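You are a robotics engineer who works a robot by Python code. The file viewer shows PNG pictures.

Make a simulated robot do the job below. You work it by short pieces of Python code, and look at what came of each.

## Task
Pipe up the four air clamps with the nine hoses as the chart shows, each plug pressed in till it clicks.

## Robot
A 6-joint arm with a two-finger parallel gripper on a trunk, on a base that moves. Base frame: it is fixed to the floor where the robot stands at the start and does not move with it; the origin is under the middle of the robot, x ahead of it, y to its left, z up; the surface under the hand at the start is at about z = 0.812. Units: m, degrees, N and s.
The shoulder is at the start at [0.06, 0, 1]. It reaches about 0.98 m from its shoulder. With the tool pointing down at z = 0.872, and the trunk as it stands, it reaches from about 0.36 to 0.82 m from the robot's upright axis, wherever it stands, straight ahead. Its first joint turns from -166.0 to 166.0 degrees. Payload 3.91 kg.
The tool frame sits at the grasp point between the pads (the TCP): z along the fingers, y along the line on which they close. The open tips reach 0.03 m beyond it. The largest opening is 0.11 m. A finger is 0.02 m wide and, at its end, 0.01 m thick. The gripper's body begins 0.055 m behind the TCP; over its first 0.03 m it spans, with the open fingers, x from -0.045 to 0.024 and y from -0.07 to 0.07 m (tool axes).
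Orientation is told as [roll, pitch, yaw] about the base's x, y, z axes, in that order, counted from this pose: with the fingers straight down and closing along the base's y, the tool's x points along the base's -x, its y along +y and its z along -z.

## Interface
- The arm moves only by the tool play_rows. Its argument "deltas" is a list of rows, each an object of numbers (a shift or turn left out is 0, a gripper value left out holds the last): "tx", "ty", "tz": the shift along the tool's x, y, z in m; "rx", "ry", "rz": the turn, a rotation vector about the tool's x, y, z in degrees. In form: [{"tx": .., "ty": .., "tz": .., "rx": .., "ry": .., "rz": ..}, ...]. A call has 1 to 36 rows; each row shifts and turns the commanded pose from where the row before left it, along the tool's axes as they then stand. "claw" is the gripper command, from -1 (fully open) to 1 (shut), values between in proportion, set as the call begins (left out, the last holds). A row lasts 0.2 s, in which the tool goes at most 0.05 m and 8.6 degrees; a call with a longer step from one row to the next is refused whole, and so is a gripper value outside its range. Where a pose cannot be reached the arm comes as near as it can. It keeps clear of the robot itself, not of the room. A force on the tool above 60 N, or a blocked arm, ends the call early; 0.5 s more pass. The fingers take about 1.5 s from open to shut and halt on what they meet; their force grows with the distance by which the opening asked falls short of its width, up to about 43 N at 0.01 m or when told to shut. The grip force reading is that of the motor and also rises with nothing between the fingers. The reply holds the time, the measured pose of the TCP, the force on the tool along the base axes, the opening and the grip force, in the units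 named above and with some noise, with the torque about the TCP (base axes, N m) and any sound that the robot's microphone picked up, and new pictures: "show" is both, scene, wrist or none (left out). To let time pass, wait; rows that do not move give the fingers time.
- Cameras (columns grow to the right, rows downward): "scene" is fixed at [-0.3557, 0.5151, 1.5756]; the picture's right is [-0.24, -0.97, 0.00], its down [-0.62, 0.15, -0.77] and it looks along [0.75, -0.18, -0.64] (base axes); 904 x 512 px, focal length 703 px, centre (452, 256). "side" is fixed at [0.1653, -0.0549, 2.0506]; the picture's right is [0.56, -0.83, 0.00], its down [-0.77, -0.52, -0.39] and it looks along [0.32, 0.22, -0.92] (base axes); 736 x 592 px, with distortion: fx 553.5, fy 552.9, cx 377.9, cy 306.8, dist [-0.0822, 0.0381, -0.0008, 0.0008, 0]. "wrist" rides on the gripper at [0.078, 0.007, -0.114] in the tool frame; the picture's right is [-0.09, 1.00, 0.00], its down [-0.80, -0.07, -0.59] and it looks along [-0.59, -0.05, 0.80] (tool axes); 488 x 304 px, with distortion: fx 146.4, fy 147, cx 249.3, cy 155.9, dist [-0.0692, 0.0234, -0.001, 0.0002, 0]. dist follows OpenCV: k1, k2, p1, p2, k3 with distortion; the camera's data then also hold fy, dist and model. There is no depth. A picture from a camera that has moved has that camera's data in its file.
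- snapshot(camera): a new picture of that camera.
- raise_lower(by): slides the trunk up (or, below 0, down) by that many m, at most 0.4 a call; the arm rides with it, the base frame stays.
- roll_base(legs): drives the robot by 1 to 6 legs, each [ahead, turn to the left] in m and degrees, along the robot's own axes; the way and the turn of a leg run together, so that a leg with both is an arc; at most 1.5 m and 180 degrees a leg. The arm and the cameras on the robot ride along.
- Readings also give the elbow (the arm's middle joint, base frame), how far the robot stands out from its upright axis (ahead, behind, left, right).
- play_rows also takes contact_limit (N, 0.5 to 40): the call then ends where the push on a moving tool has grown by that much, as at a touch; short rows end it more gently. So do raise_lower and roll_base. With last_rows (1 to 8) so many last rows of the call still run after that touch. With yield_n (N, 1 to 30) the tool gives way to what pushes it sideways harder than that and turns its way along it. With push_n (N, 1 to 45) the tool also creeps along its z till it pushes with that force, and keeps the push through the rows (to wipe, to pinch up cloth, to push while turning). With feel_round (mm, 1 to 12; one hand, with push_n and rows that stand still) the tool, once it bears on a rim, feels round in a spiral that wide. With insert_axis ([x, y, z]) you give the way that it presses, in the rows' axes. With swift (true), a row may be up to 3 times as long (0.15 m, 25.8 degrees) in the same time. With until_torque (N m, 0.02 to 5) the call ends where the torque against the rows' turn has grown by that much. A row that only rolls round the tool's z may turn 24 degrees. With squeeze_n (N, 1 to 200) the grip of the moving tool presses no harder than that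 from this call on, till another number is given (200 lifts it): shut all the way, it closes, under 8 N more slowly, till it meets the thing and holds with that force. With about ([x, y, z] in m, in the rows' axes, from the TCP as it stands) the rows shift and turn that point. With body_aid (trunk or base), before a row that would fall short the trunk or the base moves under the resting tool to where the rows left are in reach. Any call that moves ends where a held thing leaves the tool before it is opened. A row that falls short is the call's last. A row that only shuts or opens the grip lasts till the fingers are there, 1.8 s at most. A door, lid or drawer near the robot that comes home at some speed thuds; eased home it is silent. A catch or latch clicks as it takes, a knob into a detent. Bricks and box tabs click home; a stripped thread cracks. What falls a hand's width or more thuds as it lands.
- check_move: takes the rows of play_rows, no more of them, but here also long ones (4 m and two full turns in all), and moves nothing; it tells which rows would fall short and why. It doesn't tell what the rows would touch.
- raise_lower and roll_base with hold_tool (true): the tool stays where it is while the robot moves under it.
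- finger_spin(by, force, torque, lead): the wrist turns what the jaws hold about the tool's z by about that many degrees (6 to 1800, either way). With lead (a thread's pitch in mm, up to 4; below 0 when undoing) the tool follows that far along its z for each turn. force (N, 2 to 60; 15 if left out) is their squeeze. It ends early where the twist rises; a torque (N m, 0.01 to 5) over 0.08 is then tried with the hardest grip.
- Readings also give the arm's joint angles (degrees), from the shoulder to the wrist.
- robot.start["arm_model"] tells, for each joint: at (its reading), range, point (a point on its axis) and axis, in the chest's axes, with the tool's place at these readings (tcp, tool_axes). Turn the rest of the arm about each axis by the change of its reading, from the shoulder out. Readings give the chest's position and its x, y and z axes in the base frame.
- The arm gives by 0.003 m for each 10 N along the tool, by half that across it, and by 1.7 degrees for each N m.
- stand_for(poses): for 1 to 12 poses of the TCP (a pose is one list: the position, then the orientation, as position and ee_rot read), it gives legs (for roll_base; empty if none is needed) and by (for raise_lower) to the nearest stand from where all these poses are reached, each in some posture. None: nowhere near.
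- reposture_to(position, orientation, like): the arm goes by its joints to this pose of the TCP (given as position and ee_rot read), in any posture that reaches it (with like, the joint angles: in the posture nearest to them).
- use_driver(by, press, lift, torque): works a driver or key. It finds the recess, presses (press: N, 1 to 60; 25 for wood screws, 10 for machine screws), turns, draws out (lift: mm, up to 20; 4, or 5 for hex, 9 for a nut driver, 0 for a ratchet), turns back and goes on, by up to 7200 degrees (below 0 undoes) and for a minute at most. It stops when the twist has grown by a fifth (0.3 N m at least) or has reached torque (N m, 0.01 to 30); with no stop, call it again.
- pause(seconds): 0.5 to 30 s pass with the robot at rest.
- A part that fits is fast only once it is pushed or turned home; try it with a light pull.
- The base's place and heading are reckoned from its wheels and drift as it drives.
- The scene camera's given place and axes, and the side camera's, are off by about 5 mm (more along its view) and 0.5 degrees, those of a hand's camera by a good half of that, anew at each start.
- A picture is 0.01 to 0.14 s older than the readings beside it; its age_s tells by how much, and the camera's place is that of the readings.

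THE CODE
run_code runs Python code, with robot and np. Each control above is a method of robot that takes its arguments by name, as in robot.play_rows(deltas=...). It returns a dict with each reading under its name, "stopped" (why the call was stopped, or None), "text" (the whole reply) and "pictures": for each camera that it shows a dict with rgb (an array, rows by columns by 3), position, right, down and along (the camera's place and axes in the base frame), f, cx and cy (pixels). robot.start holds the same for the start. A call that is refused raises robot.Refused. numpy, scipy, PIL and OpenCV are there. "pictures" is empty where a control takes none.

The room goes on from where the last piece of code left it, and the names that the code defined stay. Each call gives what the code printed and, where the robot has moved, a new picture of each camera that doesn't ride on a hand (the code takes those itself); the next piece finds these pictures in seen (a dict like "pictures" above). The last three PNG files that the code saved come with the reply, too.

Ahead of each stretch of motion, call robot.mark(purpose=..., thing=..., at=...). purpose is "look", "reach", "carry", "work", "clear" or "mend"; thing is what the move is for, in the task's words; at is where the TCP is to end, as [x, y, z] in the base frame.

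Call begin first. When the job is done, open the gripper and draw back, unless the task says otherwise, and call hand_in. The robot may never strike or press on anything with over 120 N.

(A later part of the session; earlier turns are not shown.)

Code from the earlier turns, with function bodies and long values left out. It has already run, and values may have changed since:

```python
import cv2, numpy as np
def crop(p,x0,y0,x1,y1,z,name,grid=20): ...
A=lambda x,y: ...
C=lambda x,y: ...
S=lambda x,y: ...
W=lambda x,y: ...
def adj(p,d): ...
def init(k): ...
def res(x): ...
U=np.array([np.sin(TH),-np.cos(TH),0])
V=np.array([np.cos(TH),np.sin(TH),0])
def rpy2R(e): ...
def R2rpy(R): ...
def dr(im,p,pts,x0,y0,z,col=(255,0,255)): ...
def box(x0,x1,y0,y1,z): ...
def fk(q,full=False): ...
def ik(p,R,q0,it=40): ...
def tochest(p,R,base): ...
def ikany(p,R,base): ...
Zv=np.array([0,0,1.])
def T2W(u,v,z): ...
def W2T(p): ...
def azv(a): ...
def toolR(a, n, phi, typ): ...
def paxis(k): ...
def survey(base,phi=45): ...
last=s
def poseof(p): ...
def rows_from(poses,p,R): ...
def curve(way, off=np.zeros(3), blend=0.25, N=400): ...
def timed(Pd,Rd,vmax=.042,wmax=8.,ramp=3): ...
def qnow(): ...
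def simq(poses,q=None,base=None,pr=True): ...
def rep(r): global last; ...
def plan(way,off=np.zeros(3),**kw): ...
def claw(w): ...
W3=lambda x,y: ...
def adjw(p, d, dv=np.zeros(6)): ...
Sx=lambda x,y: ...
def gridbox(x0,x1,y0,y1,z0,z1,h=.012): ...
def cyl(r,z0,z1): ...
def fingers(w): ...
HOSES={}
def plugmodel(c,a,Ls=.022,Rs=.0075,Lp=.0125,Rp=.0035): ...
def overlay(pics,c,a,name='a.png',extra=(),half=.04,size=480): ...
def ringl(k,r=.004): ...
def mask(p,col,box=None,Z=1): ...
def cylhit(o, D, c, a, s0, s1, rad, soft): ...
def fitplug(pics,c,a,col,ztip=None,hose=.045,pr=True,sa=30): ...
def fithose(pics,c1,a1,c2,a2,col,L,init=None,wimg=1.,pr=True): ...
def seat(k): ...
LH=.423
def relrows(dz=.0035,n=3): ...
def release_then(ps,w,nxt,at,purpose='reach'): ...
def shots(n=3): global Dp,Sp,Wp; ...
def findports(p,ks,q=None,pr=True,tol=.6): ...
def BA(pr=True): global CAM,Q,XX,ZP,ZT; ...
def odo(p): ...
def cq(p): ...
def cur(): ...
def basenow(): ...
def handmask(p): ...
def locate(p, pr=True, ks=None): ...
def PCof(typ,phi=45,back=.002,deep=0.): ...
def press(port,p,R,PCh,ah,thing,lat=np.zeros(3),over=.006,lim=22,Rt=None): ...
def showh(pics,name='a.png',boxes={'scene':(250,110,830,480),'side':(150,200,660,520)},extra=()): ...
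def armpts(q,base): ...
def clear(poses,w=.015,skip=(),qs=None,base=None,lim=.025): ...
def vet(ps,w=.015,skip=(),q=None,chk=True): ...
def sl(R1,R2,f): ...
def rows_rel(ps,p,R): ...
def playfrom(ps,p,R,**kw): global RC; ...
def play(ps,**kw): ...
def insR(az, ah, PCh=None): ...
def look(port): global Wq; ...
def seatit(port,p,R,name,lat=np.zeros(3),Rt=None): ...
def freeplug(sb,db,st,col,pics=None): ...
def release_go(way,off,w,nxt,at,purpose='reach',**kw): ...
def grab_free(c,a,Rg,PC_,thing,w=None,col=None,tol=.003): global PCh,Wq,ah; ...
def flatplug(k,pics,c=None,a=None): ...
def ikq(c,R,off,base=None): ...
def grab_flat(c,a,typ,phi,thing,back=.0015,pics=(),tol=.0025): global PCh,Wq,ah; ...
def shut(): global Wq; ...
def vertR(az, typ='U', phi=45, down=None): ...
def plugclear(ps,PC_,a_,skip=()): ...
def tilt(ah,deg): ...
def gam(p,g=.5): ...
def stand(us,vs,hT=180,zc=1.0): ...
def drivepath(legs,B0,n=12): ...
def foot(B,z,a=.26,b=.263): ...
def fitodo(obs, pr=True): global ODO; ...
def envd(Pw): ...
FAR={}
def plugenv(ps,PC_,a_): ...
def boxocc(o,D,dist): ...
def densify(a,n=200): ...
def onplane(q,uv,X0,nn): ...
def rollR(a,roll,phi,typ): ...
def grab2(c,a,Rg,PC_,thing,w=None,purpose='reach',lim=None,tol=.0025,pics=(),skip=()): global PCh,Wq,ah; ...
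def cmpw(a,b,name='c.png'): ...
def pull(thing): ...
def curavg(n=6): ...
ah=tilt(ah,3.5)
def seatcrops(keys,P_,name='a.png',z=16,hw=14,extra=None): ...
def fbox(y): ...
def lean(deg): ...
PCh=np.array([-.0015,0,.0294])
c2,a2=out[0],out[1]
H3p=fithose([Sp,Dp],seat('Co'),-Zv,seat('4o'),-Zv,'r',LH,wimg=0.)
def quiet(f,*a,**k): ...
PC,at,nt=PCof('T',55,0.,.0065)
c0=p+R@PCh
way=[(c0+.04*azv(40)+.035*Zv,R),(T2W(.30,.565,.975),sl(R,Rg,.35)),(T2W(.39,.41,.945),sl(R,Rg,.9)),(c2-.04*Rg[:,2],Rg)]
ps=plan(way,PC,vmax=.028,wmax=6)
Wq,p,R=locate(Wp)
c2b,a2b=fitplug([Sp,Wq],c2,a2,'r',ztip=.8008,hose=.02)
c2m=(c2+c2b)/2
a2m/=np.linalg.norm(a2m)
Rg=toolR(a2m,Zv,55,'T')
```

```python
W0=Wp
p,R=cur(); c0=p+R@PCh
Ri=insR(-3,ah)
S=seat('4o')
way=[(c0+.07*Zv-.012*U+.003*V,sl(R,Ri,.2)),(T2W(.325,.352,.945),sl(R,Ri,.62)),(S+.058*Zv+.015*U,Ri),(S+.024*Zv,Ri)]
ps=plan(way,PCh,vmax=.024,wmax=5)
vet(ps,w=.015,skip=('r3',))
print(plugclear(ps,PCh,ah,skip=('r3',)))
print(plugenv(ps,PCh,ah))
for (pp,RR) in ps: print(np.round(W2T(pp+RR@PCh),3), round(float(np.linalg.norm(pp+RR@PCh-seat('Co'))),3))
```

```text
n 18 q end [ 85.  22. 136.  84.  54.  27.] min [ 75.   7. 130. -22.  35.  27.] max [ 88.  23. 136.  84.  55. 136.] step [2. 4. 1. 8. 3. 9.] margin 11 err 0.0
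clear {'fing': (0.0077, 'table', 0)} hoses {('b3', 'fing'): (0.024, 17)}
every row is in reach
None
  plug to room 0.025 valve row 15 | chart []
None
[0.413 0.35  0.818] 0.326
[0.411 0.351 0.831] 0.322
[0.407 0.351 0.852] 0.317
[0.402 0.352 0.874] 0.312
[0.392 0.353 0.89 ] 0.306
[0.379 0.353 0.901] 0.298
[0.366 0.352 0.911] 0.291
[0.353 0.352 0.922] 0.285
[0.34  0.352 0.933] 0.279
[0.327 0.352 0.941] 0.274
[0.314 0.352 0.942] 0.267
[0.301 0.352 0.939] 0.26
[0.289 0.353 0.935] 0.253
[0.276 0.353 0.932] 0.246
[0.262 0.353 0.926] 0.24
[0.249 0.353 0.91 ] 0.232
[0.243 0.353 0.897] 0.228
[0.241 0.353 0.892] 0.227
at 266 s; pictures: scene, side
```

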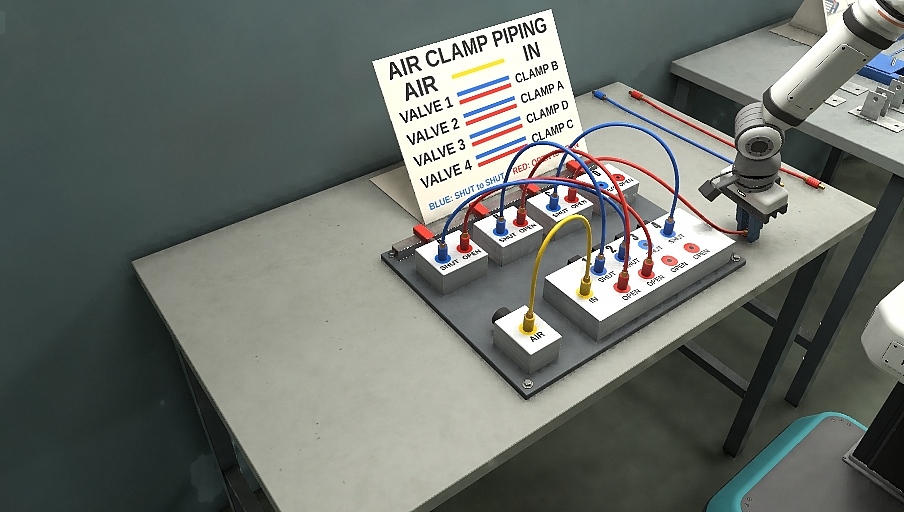

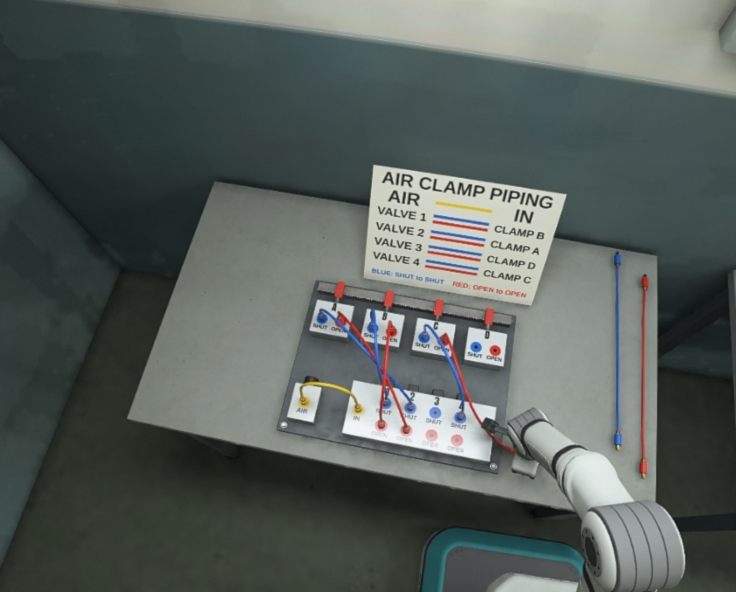

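```python
robot.mark(purpose='carry',thing='red hose to valve 4 OPEN',at=[float(x) for x in ps[-1][0]])
play(ps)
p,R=look('4o')
cmpw(W0,Wp)
```

```text
stop: None | t 269.8 | tcp(T) [0.2581 0.3521 0.9108] rpy [  0.1  54.6 -69.9] | F [0.6, -0.2, 0.2] | w 0.0144 43.1 | q [ 85.4  22.1 135.2  83.4  54.   27.9] zc 0.9992
   ["joints allow a turn about the tool's z of: [140.0, -200.0]"]
rings ['Ds', 'Do', '3s'] d(T) mm [-0.4  2.   0.3] deg [ 0.02  0.01 -0.04] res 0.07
plug-seat [-0.0006  0.0017  0.0259] axis [ 0.0035  0.0011 -1.    ]
at 270 s; pictures: scene, side, a.png, b.png, c.png
```

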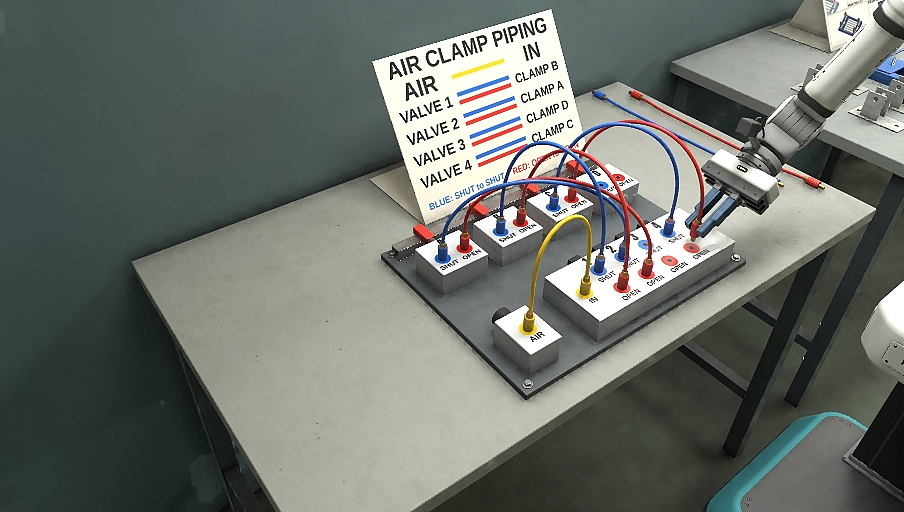

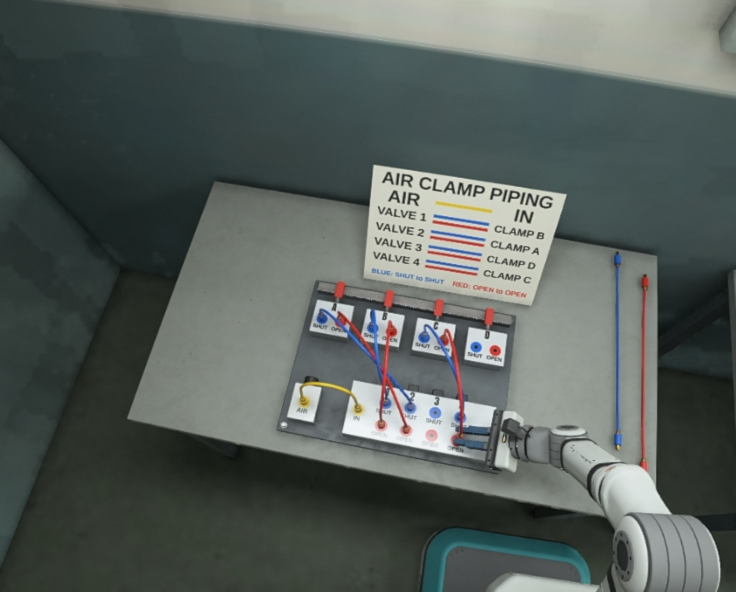

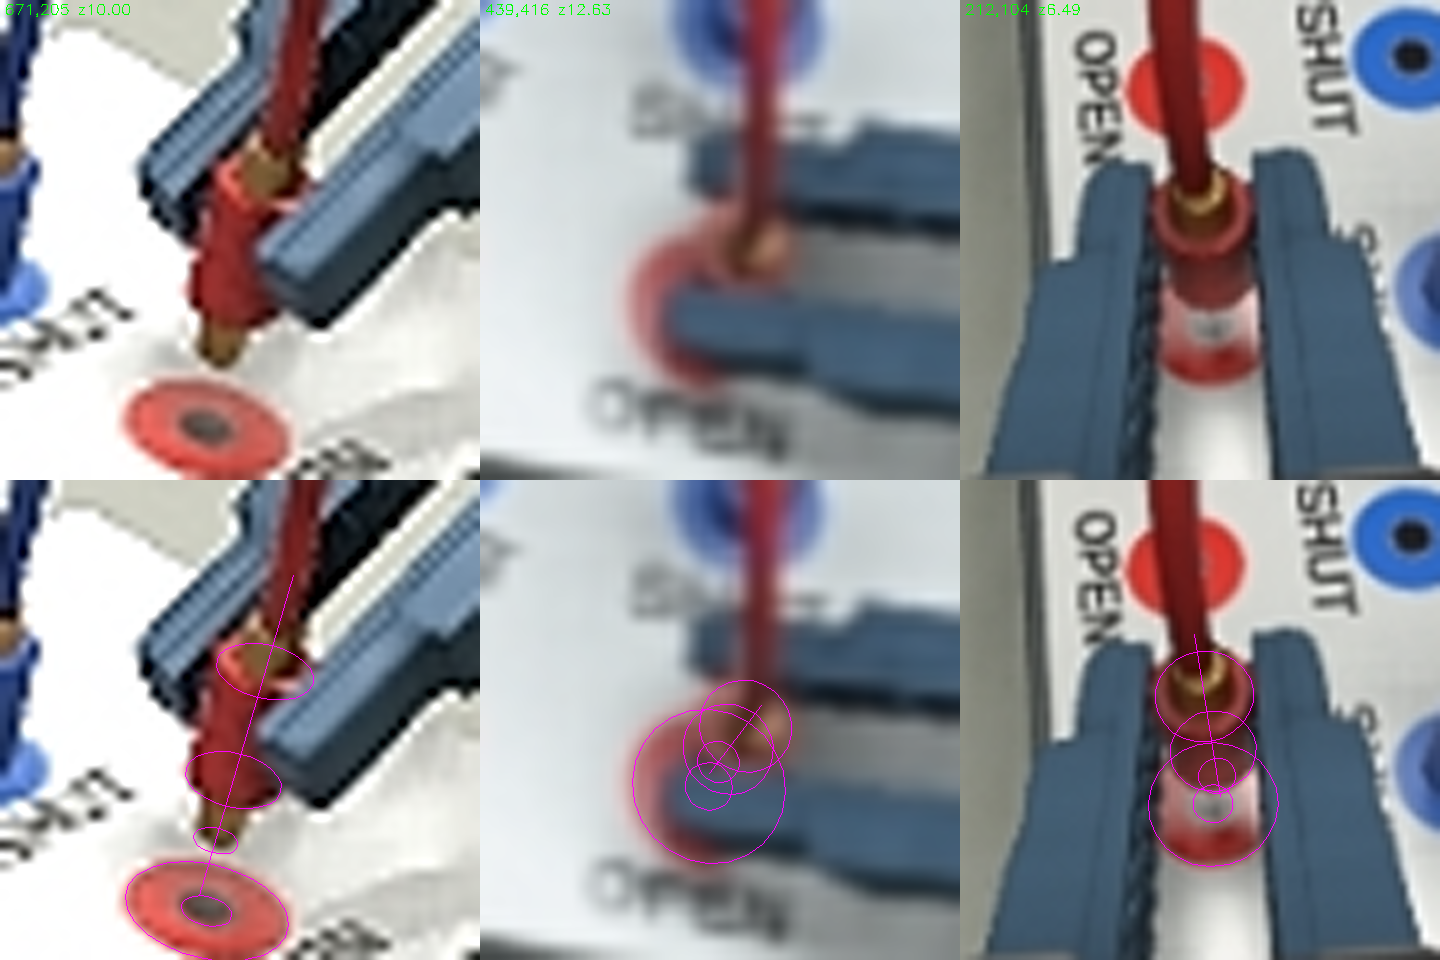

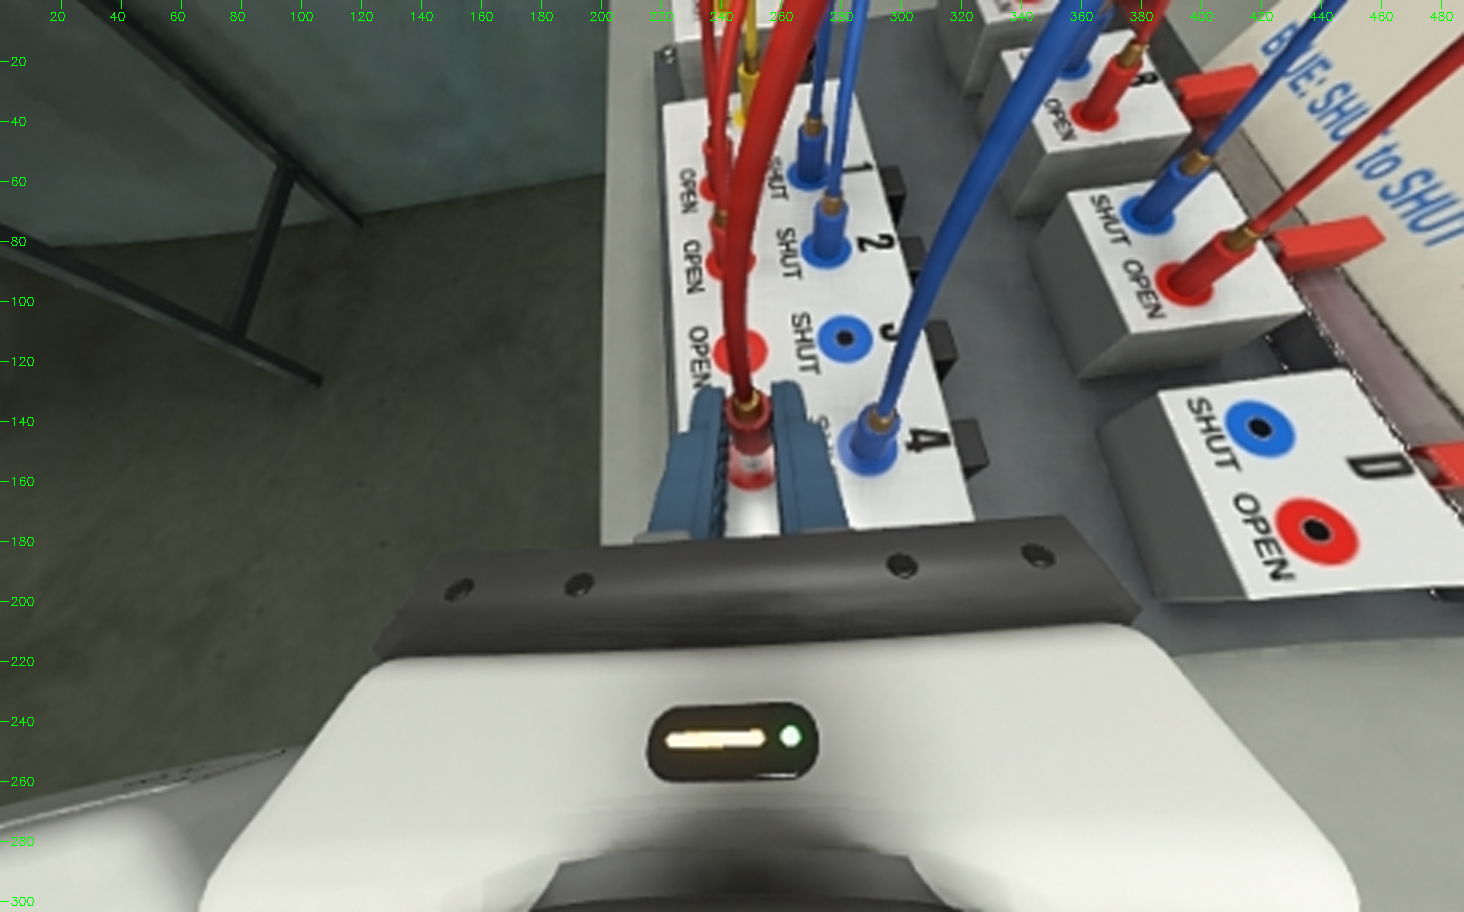

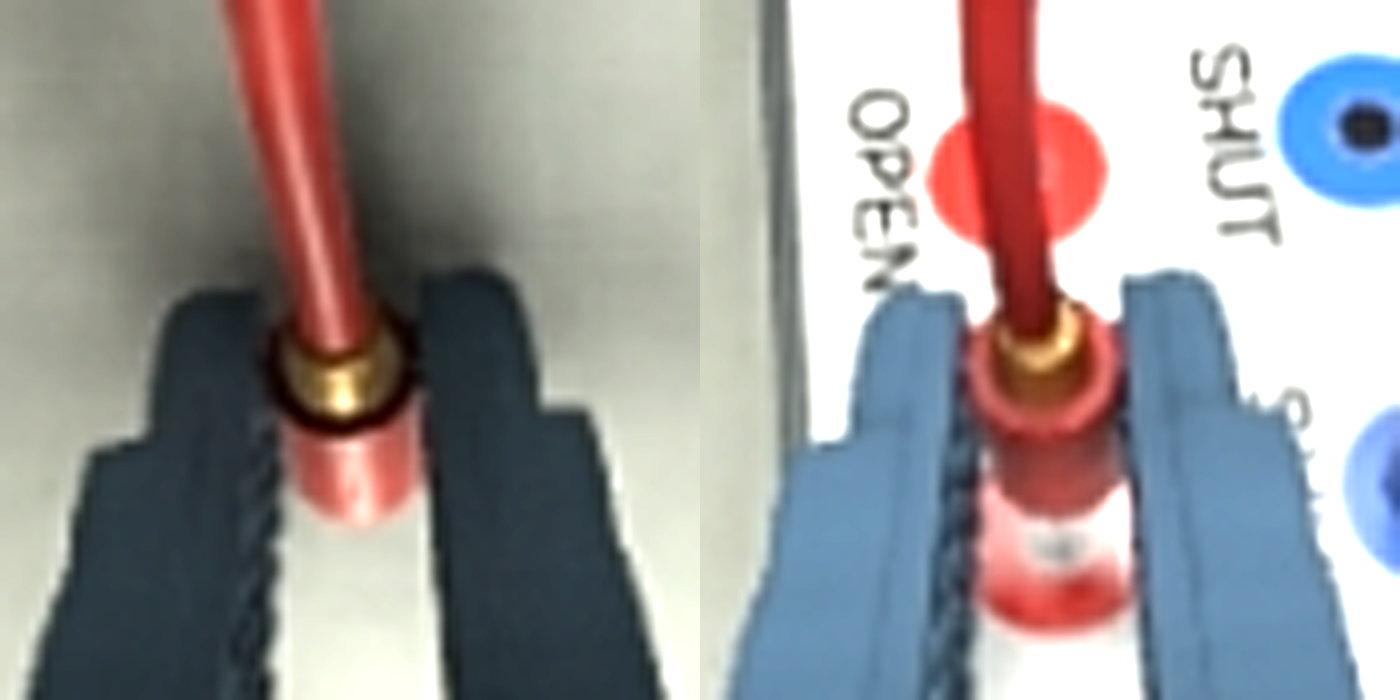

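```python
seatit('4o',p,R,'red hose to valve 4 OPEN')
```

```text
stop: stopped in row 7: the force on the tool changed by as much as was asked; the commanded pose now lies on the row's line, as far along as the tool got | t 272.0 | tcp(T) [0.2593 0.3509 0.8868] rpy [ -0.4  55.2 -70.1] | F [-0.7, -1.9, -0.1] | w 0.0144 43.2 | q [ 85.7  26.1 135.5  86.2  54.4  22.7] zc 0.9988
   ["joints allow a turn about the tool's z of: [150.0, -190.0]", 'heard: snap', "stopped in row 7: the force on the tool changed by as much as was asked; the commanded pose now lies on the row's line, as far along as the tool got"]
still to go mm 2.1 torque [-0.04, 0.03, 0.0]
stop: None | t 272.9 | tcp(T) [0.2583 0.3509 0.8866] rpy [  0.   54.5 -70.3] | F [0.8, -1.7, -10.4] | w 0.0144 43.3 | q [ 85.4  25.5 136.   86.7  53.3  22.7] zc 0.9989
   ['mean force: [0.85, -0.91, -9.6]', "joints allow a turn about the tool's z of: [150.0, -190.0]"]
rings ['Ds', '3s'] d(T) mm [ 0.1  1.4 -0.5] deg [-0.01  0.04 -0.03] res 0.07
SNAP [ 0.0001 -0.      0.0008]
at 273 s; pictures: scene, side, a.png
```

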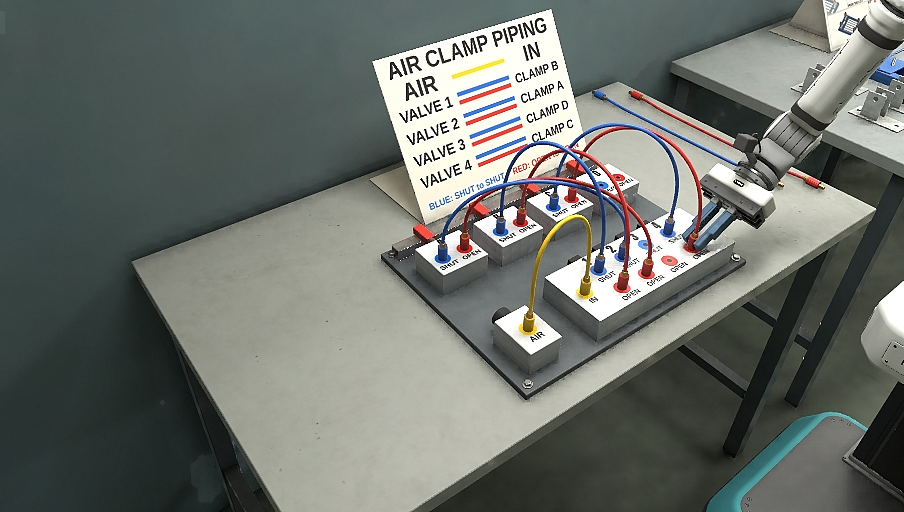

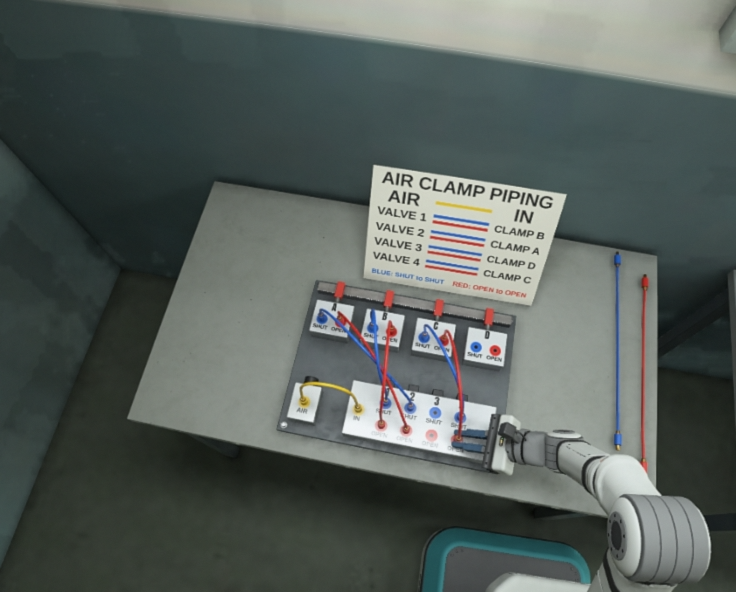

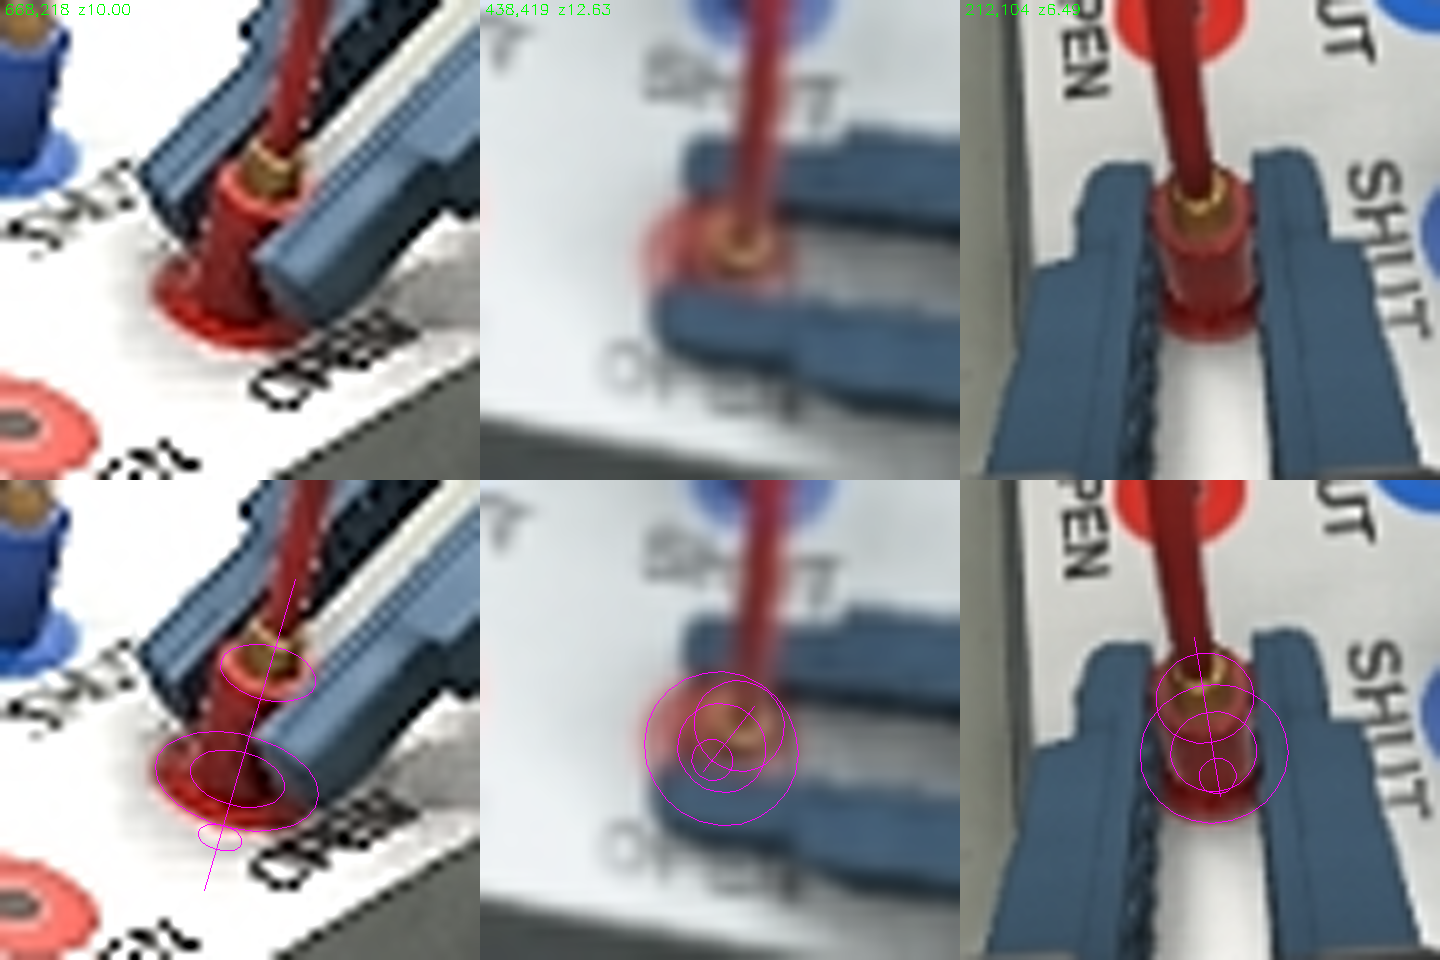

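```python
shots(); Sf,Df=Sp,Dp
HOSES['r3']=fithose([Sp,Dp],seat('Co'),-Zv,seat('4o'),-Zv,'r',LH,init=H3p)
print(FAR.keys(), FAR['b4f'])
COL='b'
out=flatplug('b4f',[Sf,Df]); print(out)
showh([Sp,Dp],'b.png')
```

```text
apex [0.2066 0.4524 1.0375] len 0.423
dict_keys(['b3f', 'r3f', 'b4f', 'r4f']) (array([ 1.0484, -0.1957,  0.8083]), array([0.9117, 0.4108, 0.    ]))
plug [0.5891 0.8914 0.8081] az 90.6 down -1.3 lowest 0.8008 cost 5.8
(array([ 1.0502, -0.1966,  0.8081]), array([0.9173, 0.3982, 0.    ]))
at 273 s; pictures: b.png
```

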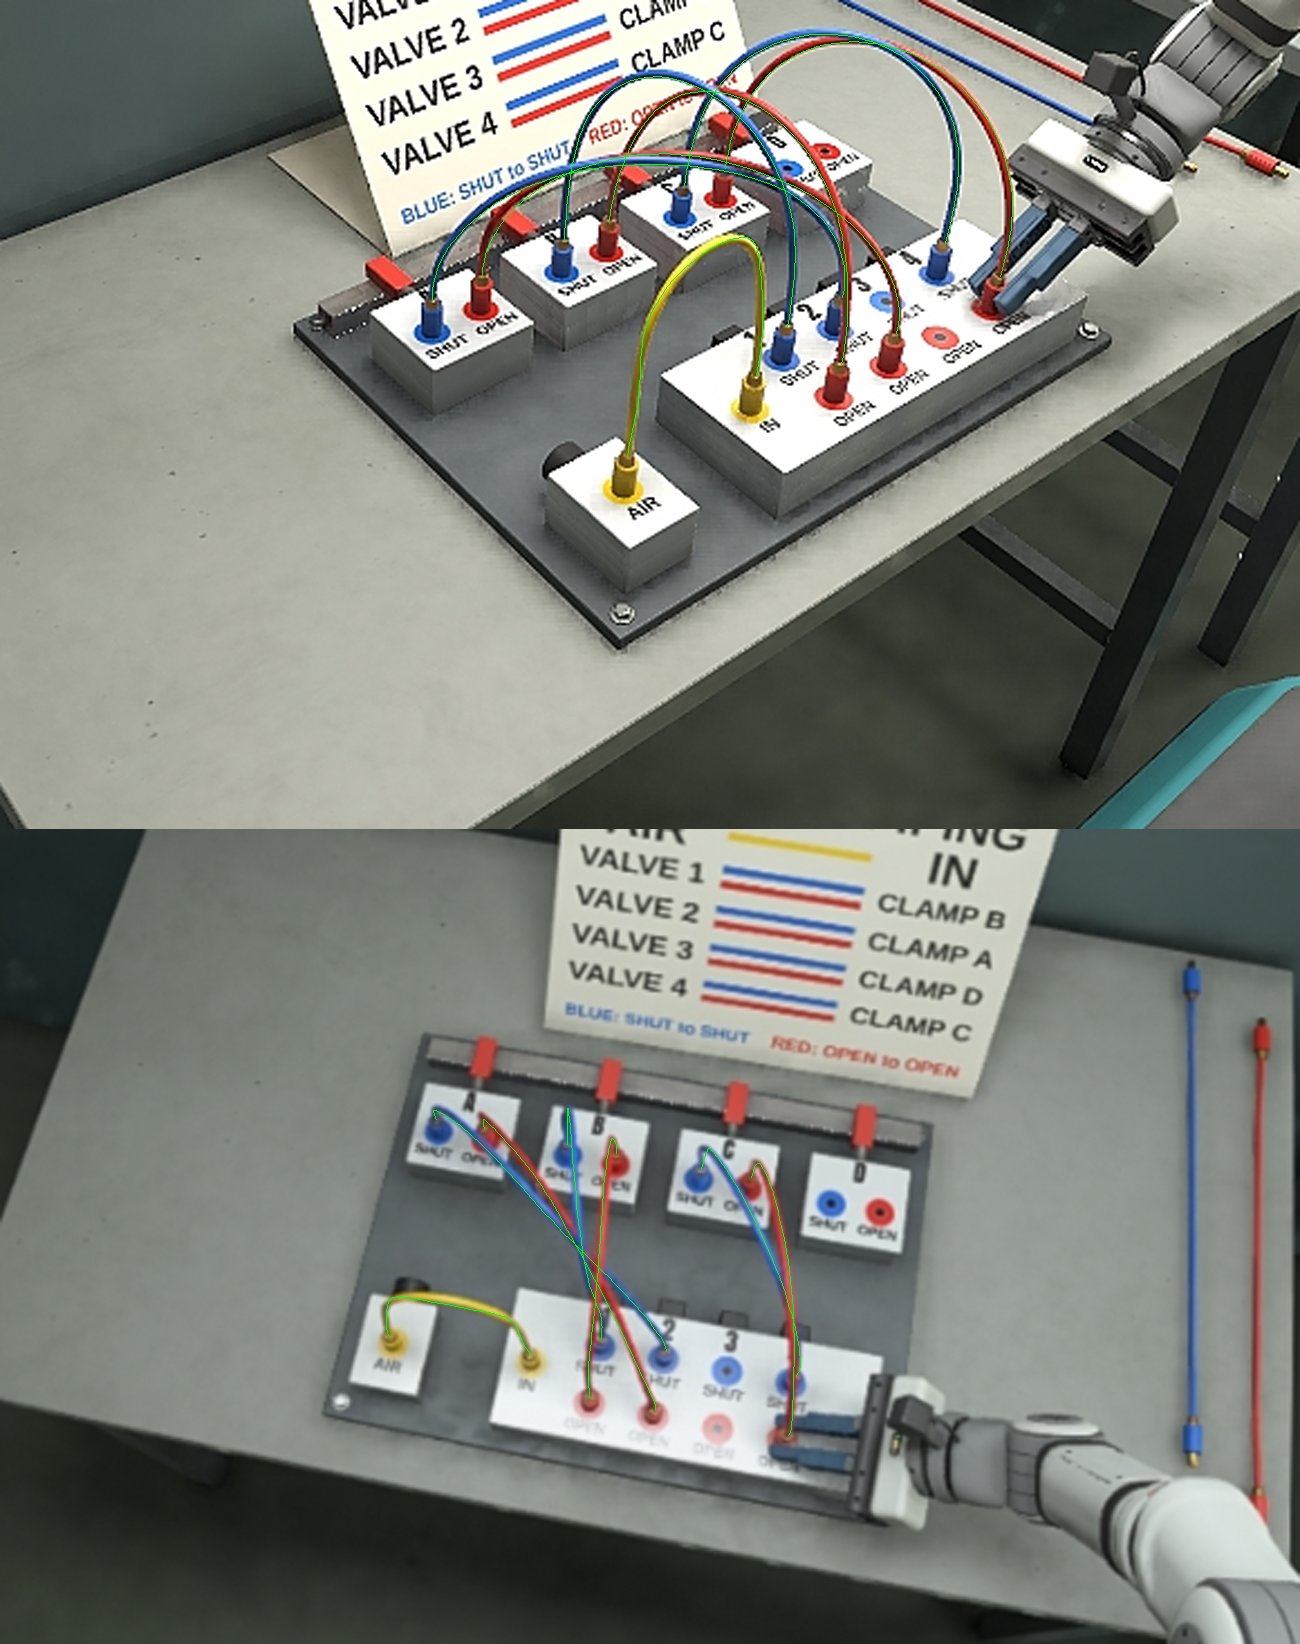

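```python
c1,a1=out
p,R=cur(); c0=p+R@PCh
PC1,at1,nt1=PCof('T',50,.001,0.)
print(PC1,at1)
Rg=toolR(a1,Zv,50,'T'); Rm=toolR(azv(88),Zv,60,'T')
way=[(c0+.045*azv(-3)+.035*Zv,R),(T2W(.40,.45,.97),sl(R,Rm,.4)),(T2W(.53,.70,.93),sl(R,Rm,.92)),(c1+.035*Zv,Rg)]
ps=plan(way,PC1,vmax=.034,wmax=6)
r=vet(ps,w=.027,skip=('4o',))
print(ikq(c1,Rg,PC1))
for az in (20,30,40,50):
    Ri=insR(az,at1)
    print(az,ikq(seat('Ds'),Ri,PC1), quiet(clear,[(seat('Ds')-Ri@PC1,Ri)],w=.015)[1])
    print('  Do',ikq(seat('Do'),Ri,PC1), quiet(clear,[(seat('Do')-Ri@PC1,Ri)],w=.015)[1])
```

```text
[0.0008 0.     0.0294] [-0.766   0.      0.6428]
n 29 q end [102.  76.  26.  10.  39. -15.] min [ 86.  16.  26.   7.  32. -15.] max [102.  76. 136.  85.  57.  33.] step [ 4.  6. 10.  8.  3.  4.] margin 11 err 0.0
clear {'body': (0.0398, 'valve', 0), 'fing': (0.0082, 'valve', 0)} hoses {('b3', 'fing'): (0.022, 0), ('r3', 'fing'): (0.009, 0)}
every row is in reach
(array([102.,  78.,  27.,  11.,  36., -16.]), 25)
20 (array([88., 51., 77., 49., 76., 51.]), 39) clear {'body': (0.0394, 'D', 0), 'fing': (0.0026, 'D', 0)} hoses {}
  Do (array([92., 51., 78., 47., 78., 48.]), 37) clear {'fing': (0.0026, 'D', 0)} hoses {}
30 (array([87., 55., 69., 44., 85., 49.]), 30) clear {'body': (0.0381, 'D', 0), 'fing': (0.0026, 'D', 0)} hoses {}
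  Do (array([91., 55., 70., 42., 87., 46.]), 28) clear {'fing': (0.0026, 'D', 0)} hoses {}
40 (array([86., 60., 60., 40., 93., 46.]), 22) clear {'body': (0.0381, 'D', 0), 'fing': (0.0026, 'D', 0)} hoses {}
  Do (array([90., 59., 61., 38., 95., 44.]), 20) clear {'fing': (0.0026, 'D', 0)} hoses {}
50 (array([ 85.,  65.,  50.,  35., 102.,  44.]), 13) clear {'body': (0.0387, 'rail', 0), 'fing': (0.0026, 'D', 0)} hoses {}
  Do (array([ 88.,  64.,  52.,  33., 103.,  40.]), 12) clear {'fing': (0.0026, 'D', 0)} hoses {}
at 273 s; pictures: scene, side
```

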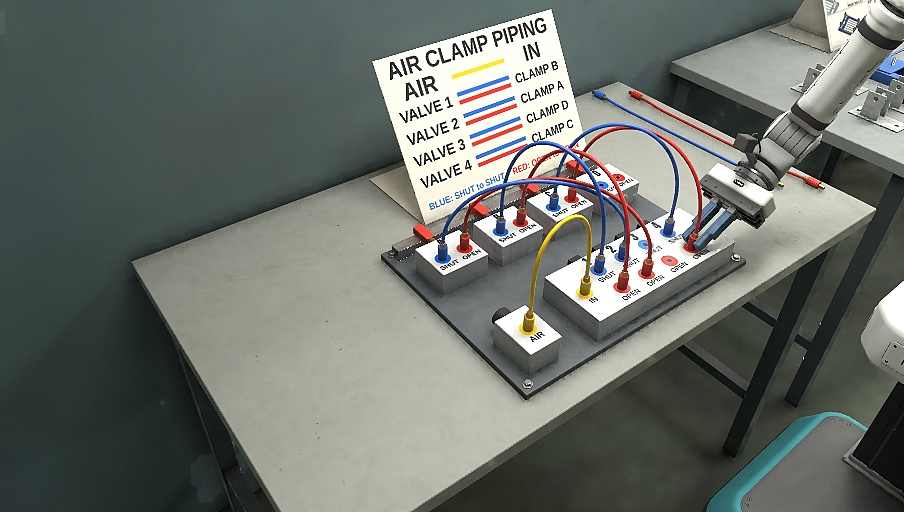

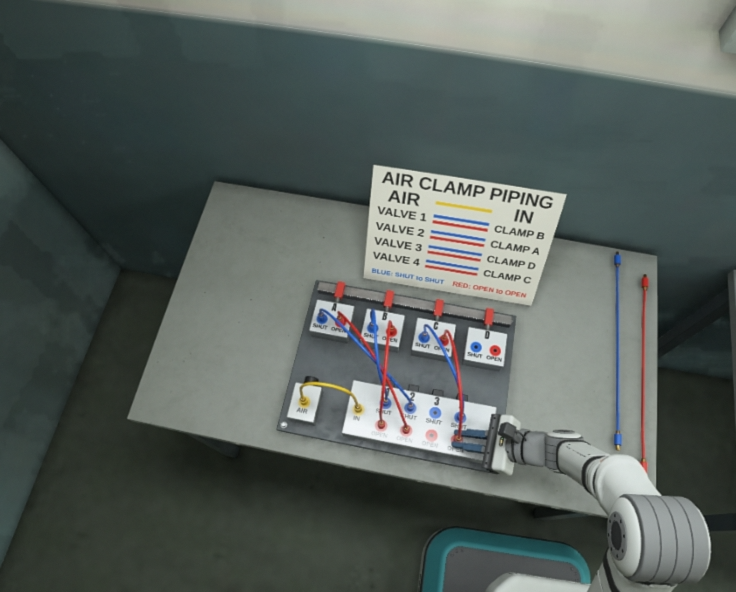

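```python
release_go(way,PC1,.027,'far plug of the last blue hose',c1-Rg@PC1,vmax=.034,wmax=6)
shots(); Wq,p,R=locate(Wp)
crop(Wp,0,0,488,304,3,'b.png')
cb,ab=fitplug([Sf,Df,Wq],c1,a1,'b',ztip=.8008,hose=.02)
overlay([Sf,Df,Wq],c1,a1,'a.png')
```

```text
stop: None | t 279.8 | tcp(T) [0.5907 0.8725 0.8656] rpy [ -0.3 -39.9  23.2] | F [0.0, 0.3, 0.2] | w 0.0267 0.0 | q [101.4  76.2  25.1   9.1  39.6 -14.3] zc 0.9991
   ["joints allow a turn about the tool's z of: [180.0, -150.0]"]
no rings
plug [0.5891 0.8919 0.8077] az 92.0 down -3.7 lowest 0.801 cost 7.3
at 280 s; pictures: scene, side, b.png, a.png
```

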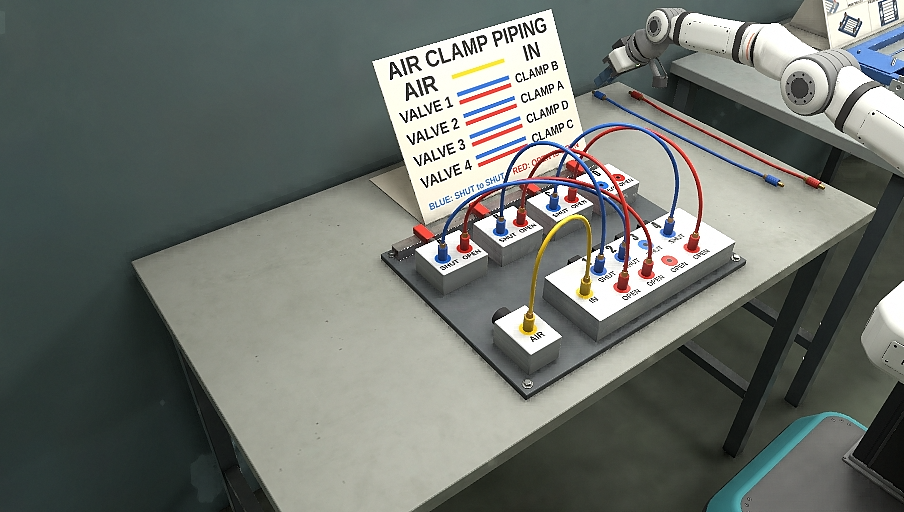

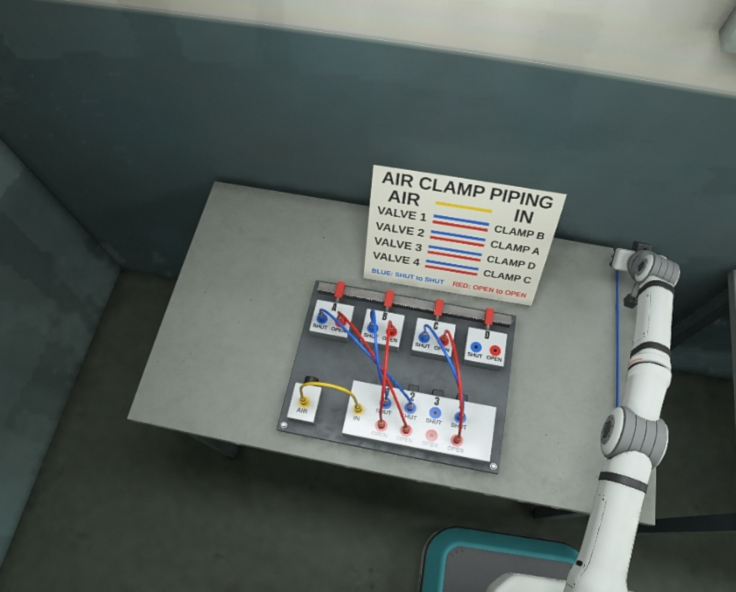

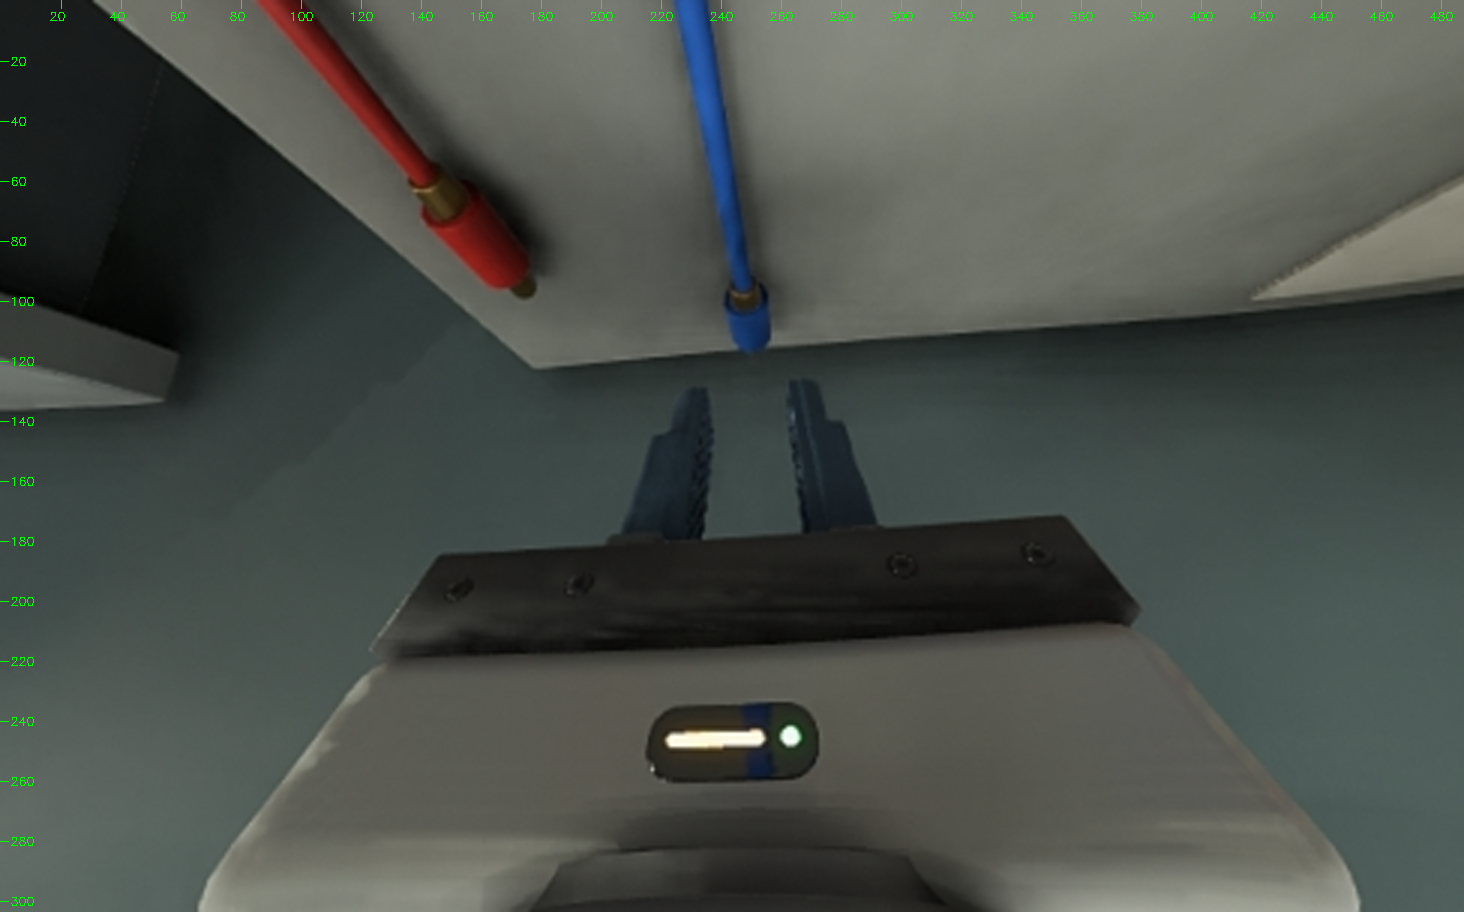

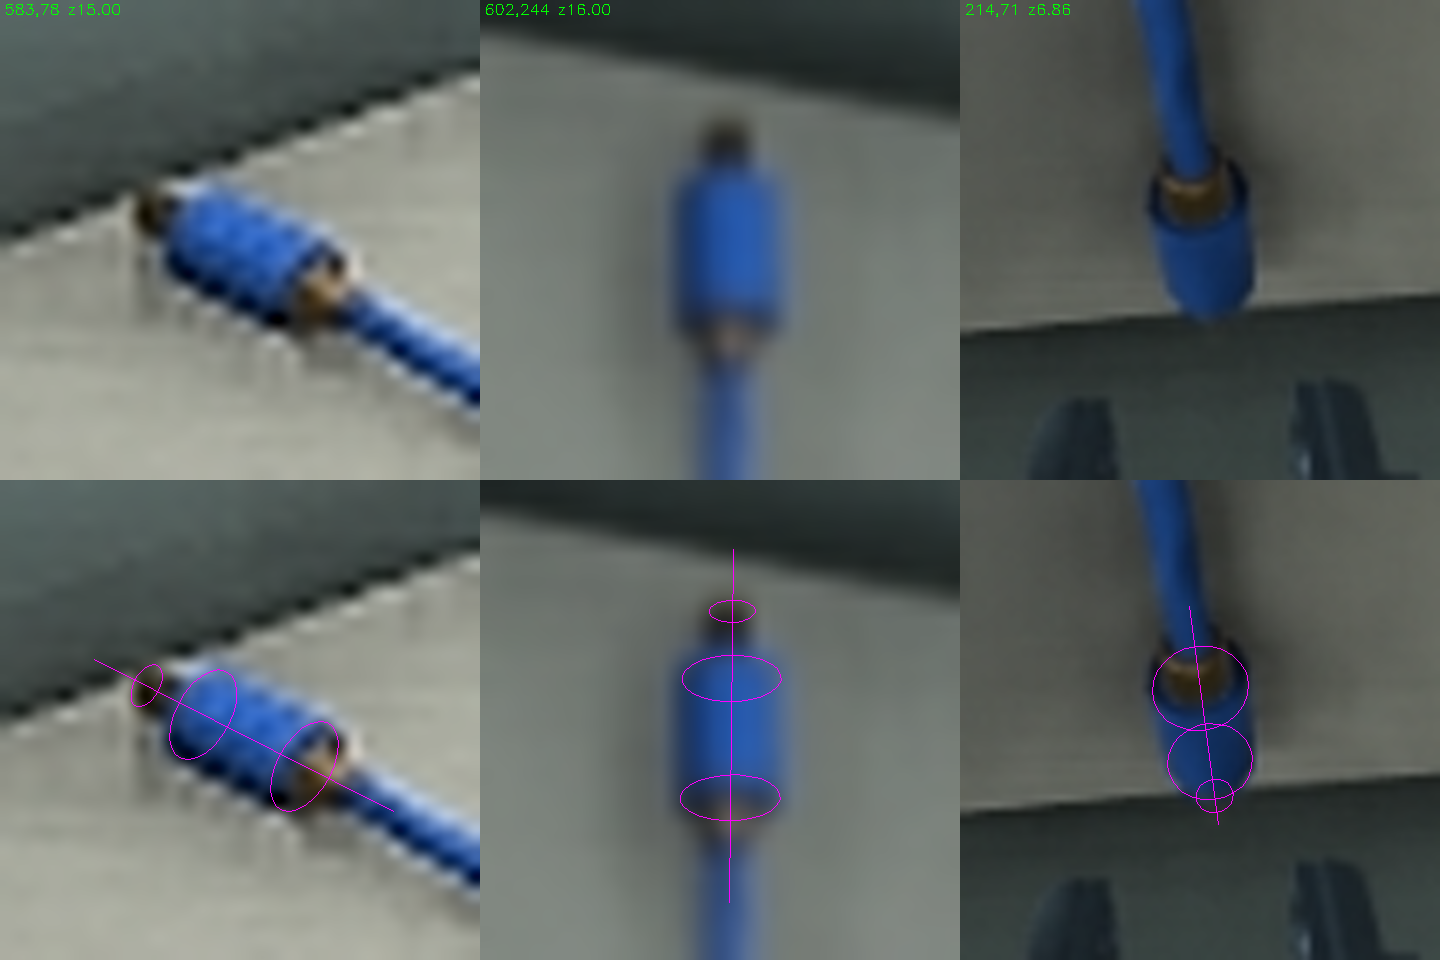

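```python
COL='b'
a1g=azv(91.0)
grab_flat(c1,a1g,'T',50,'far plug of the last blue hose',back=.001,pics=[Sf,Df])
print(PCh,ah,last['grip_width'])
```

```text
stop: stopped in row 11: the force on the tool changed by as much as was asked; the commanded pose now lies on the row's line, as far along as the tool got | t 282.6 | tcp(T) [0.5887 0.8733 0.8298] rpy [ -0.1 -40.2  23.8] | F [0.4, 1.2, 0.0] | w 0.0267 0.0 | q [101.4  79.   24.9  10.9  36.9 -16.5] zc 0.999
   ["joints allow a turn about the tool's z of: [190.0, -150.0]", "stopped in row 11: the force on the tool changed by as much as was asked; the commanded pose now lies on the row's line, as far along as the tool got"]
no rings
tip z 0.8069103644792882
plug [0.5884 0.8917 0.8086] az 92.4 down -1.7 lowest 0.8014 cost 10.9
plug off: along 0.1 out 1.7 side 0.0
stop: None | t 283.4 | tcp(T) [0.5889 0.8732 0.8299] rpy [ -0.2 -40.2  23.8] | F [-0.5, -0.9, 1.5] | w 0.0145 42.8 | q [101.5  79.   25.   10.8  36.8 -16.5] zc 0.999
   ['mean force: [-0.26, -0.51, 0.42]', "joints allow a turn about the tool's z of: [190.0, -150.0]"]
[-0.0004  0.      0.0281] [-0.7641  0.      0.6451] 0.0145
at 283 s; pictures: scene, side, a.png, b.png
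```

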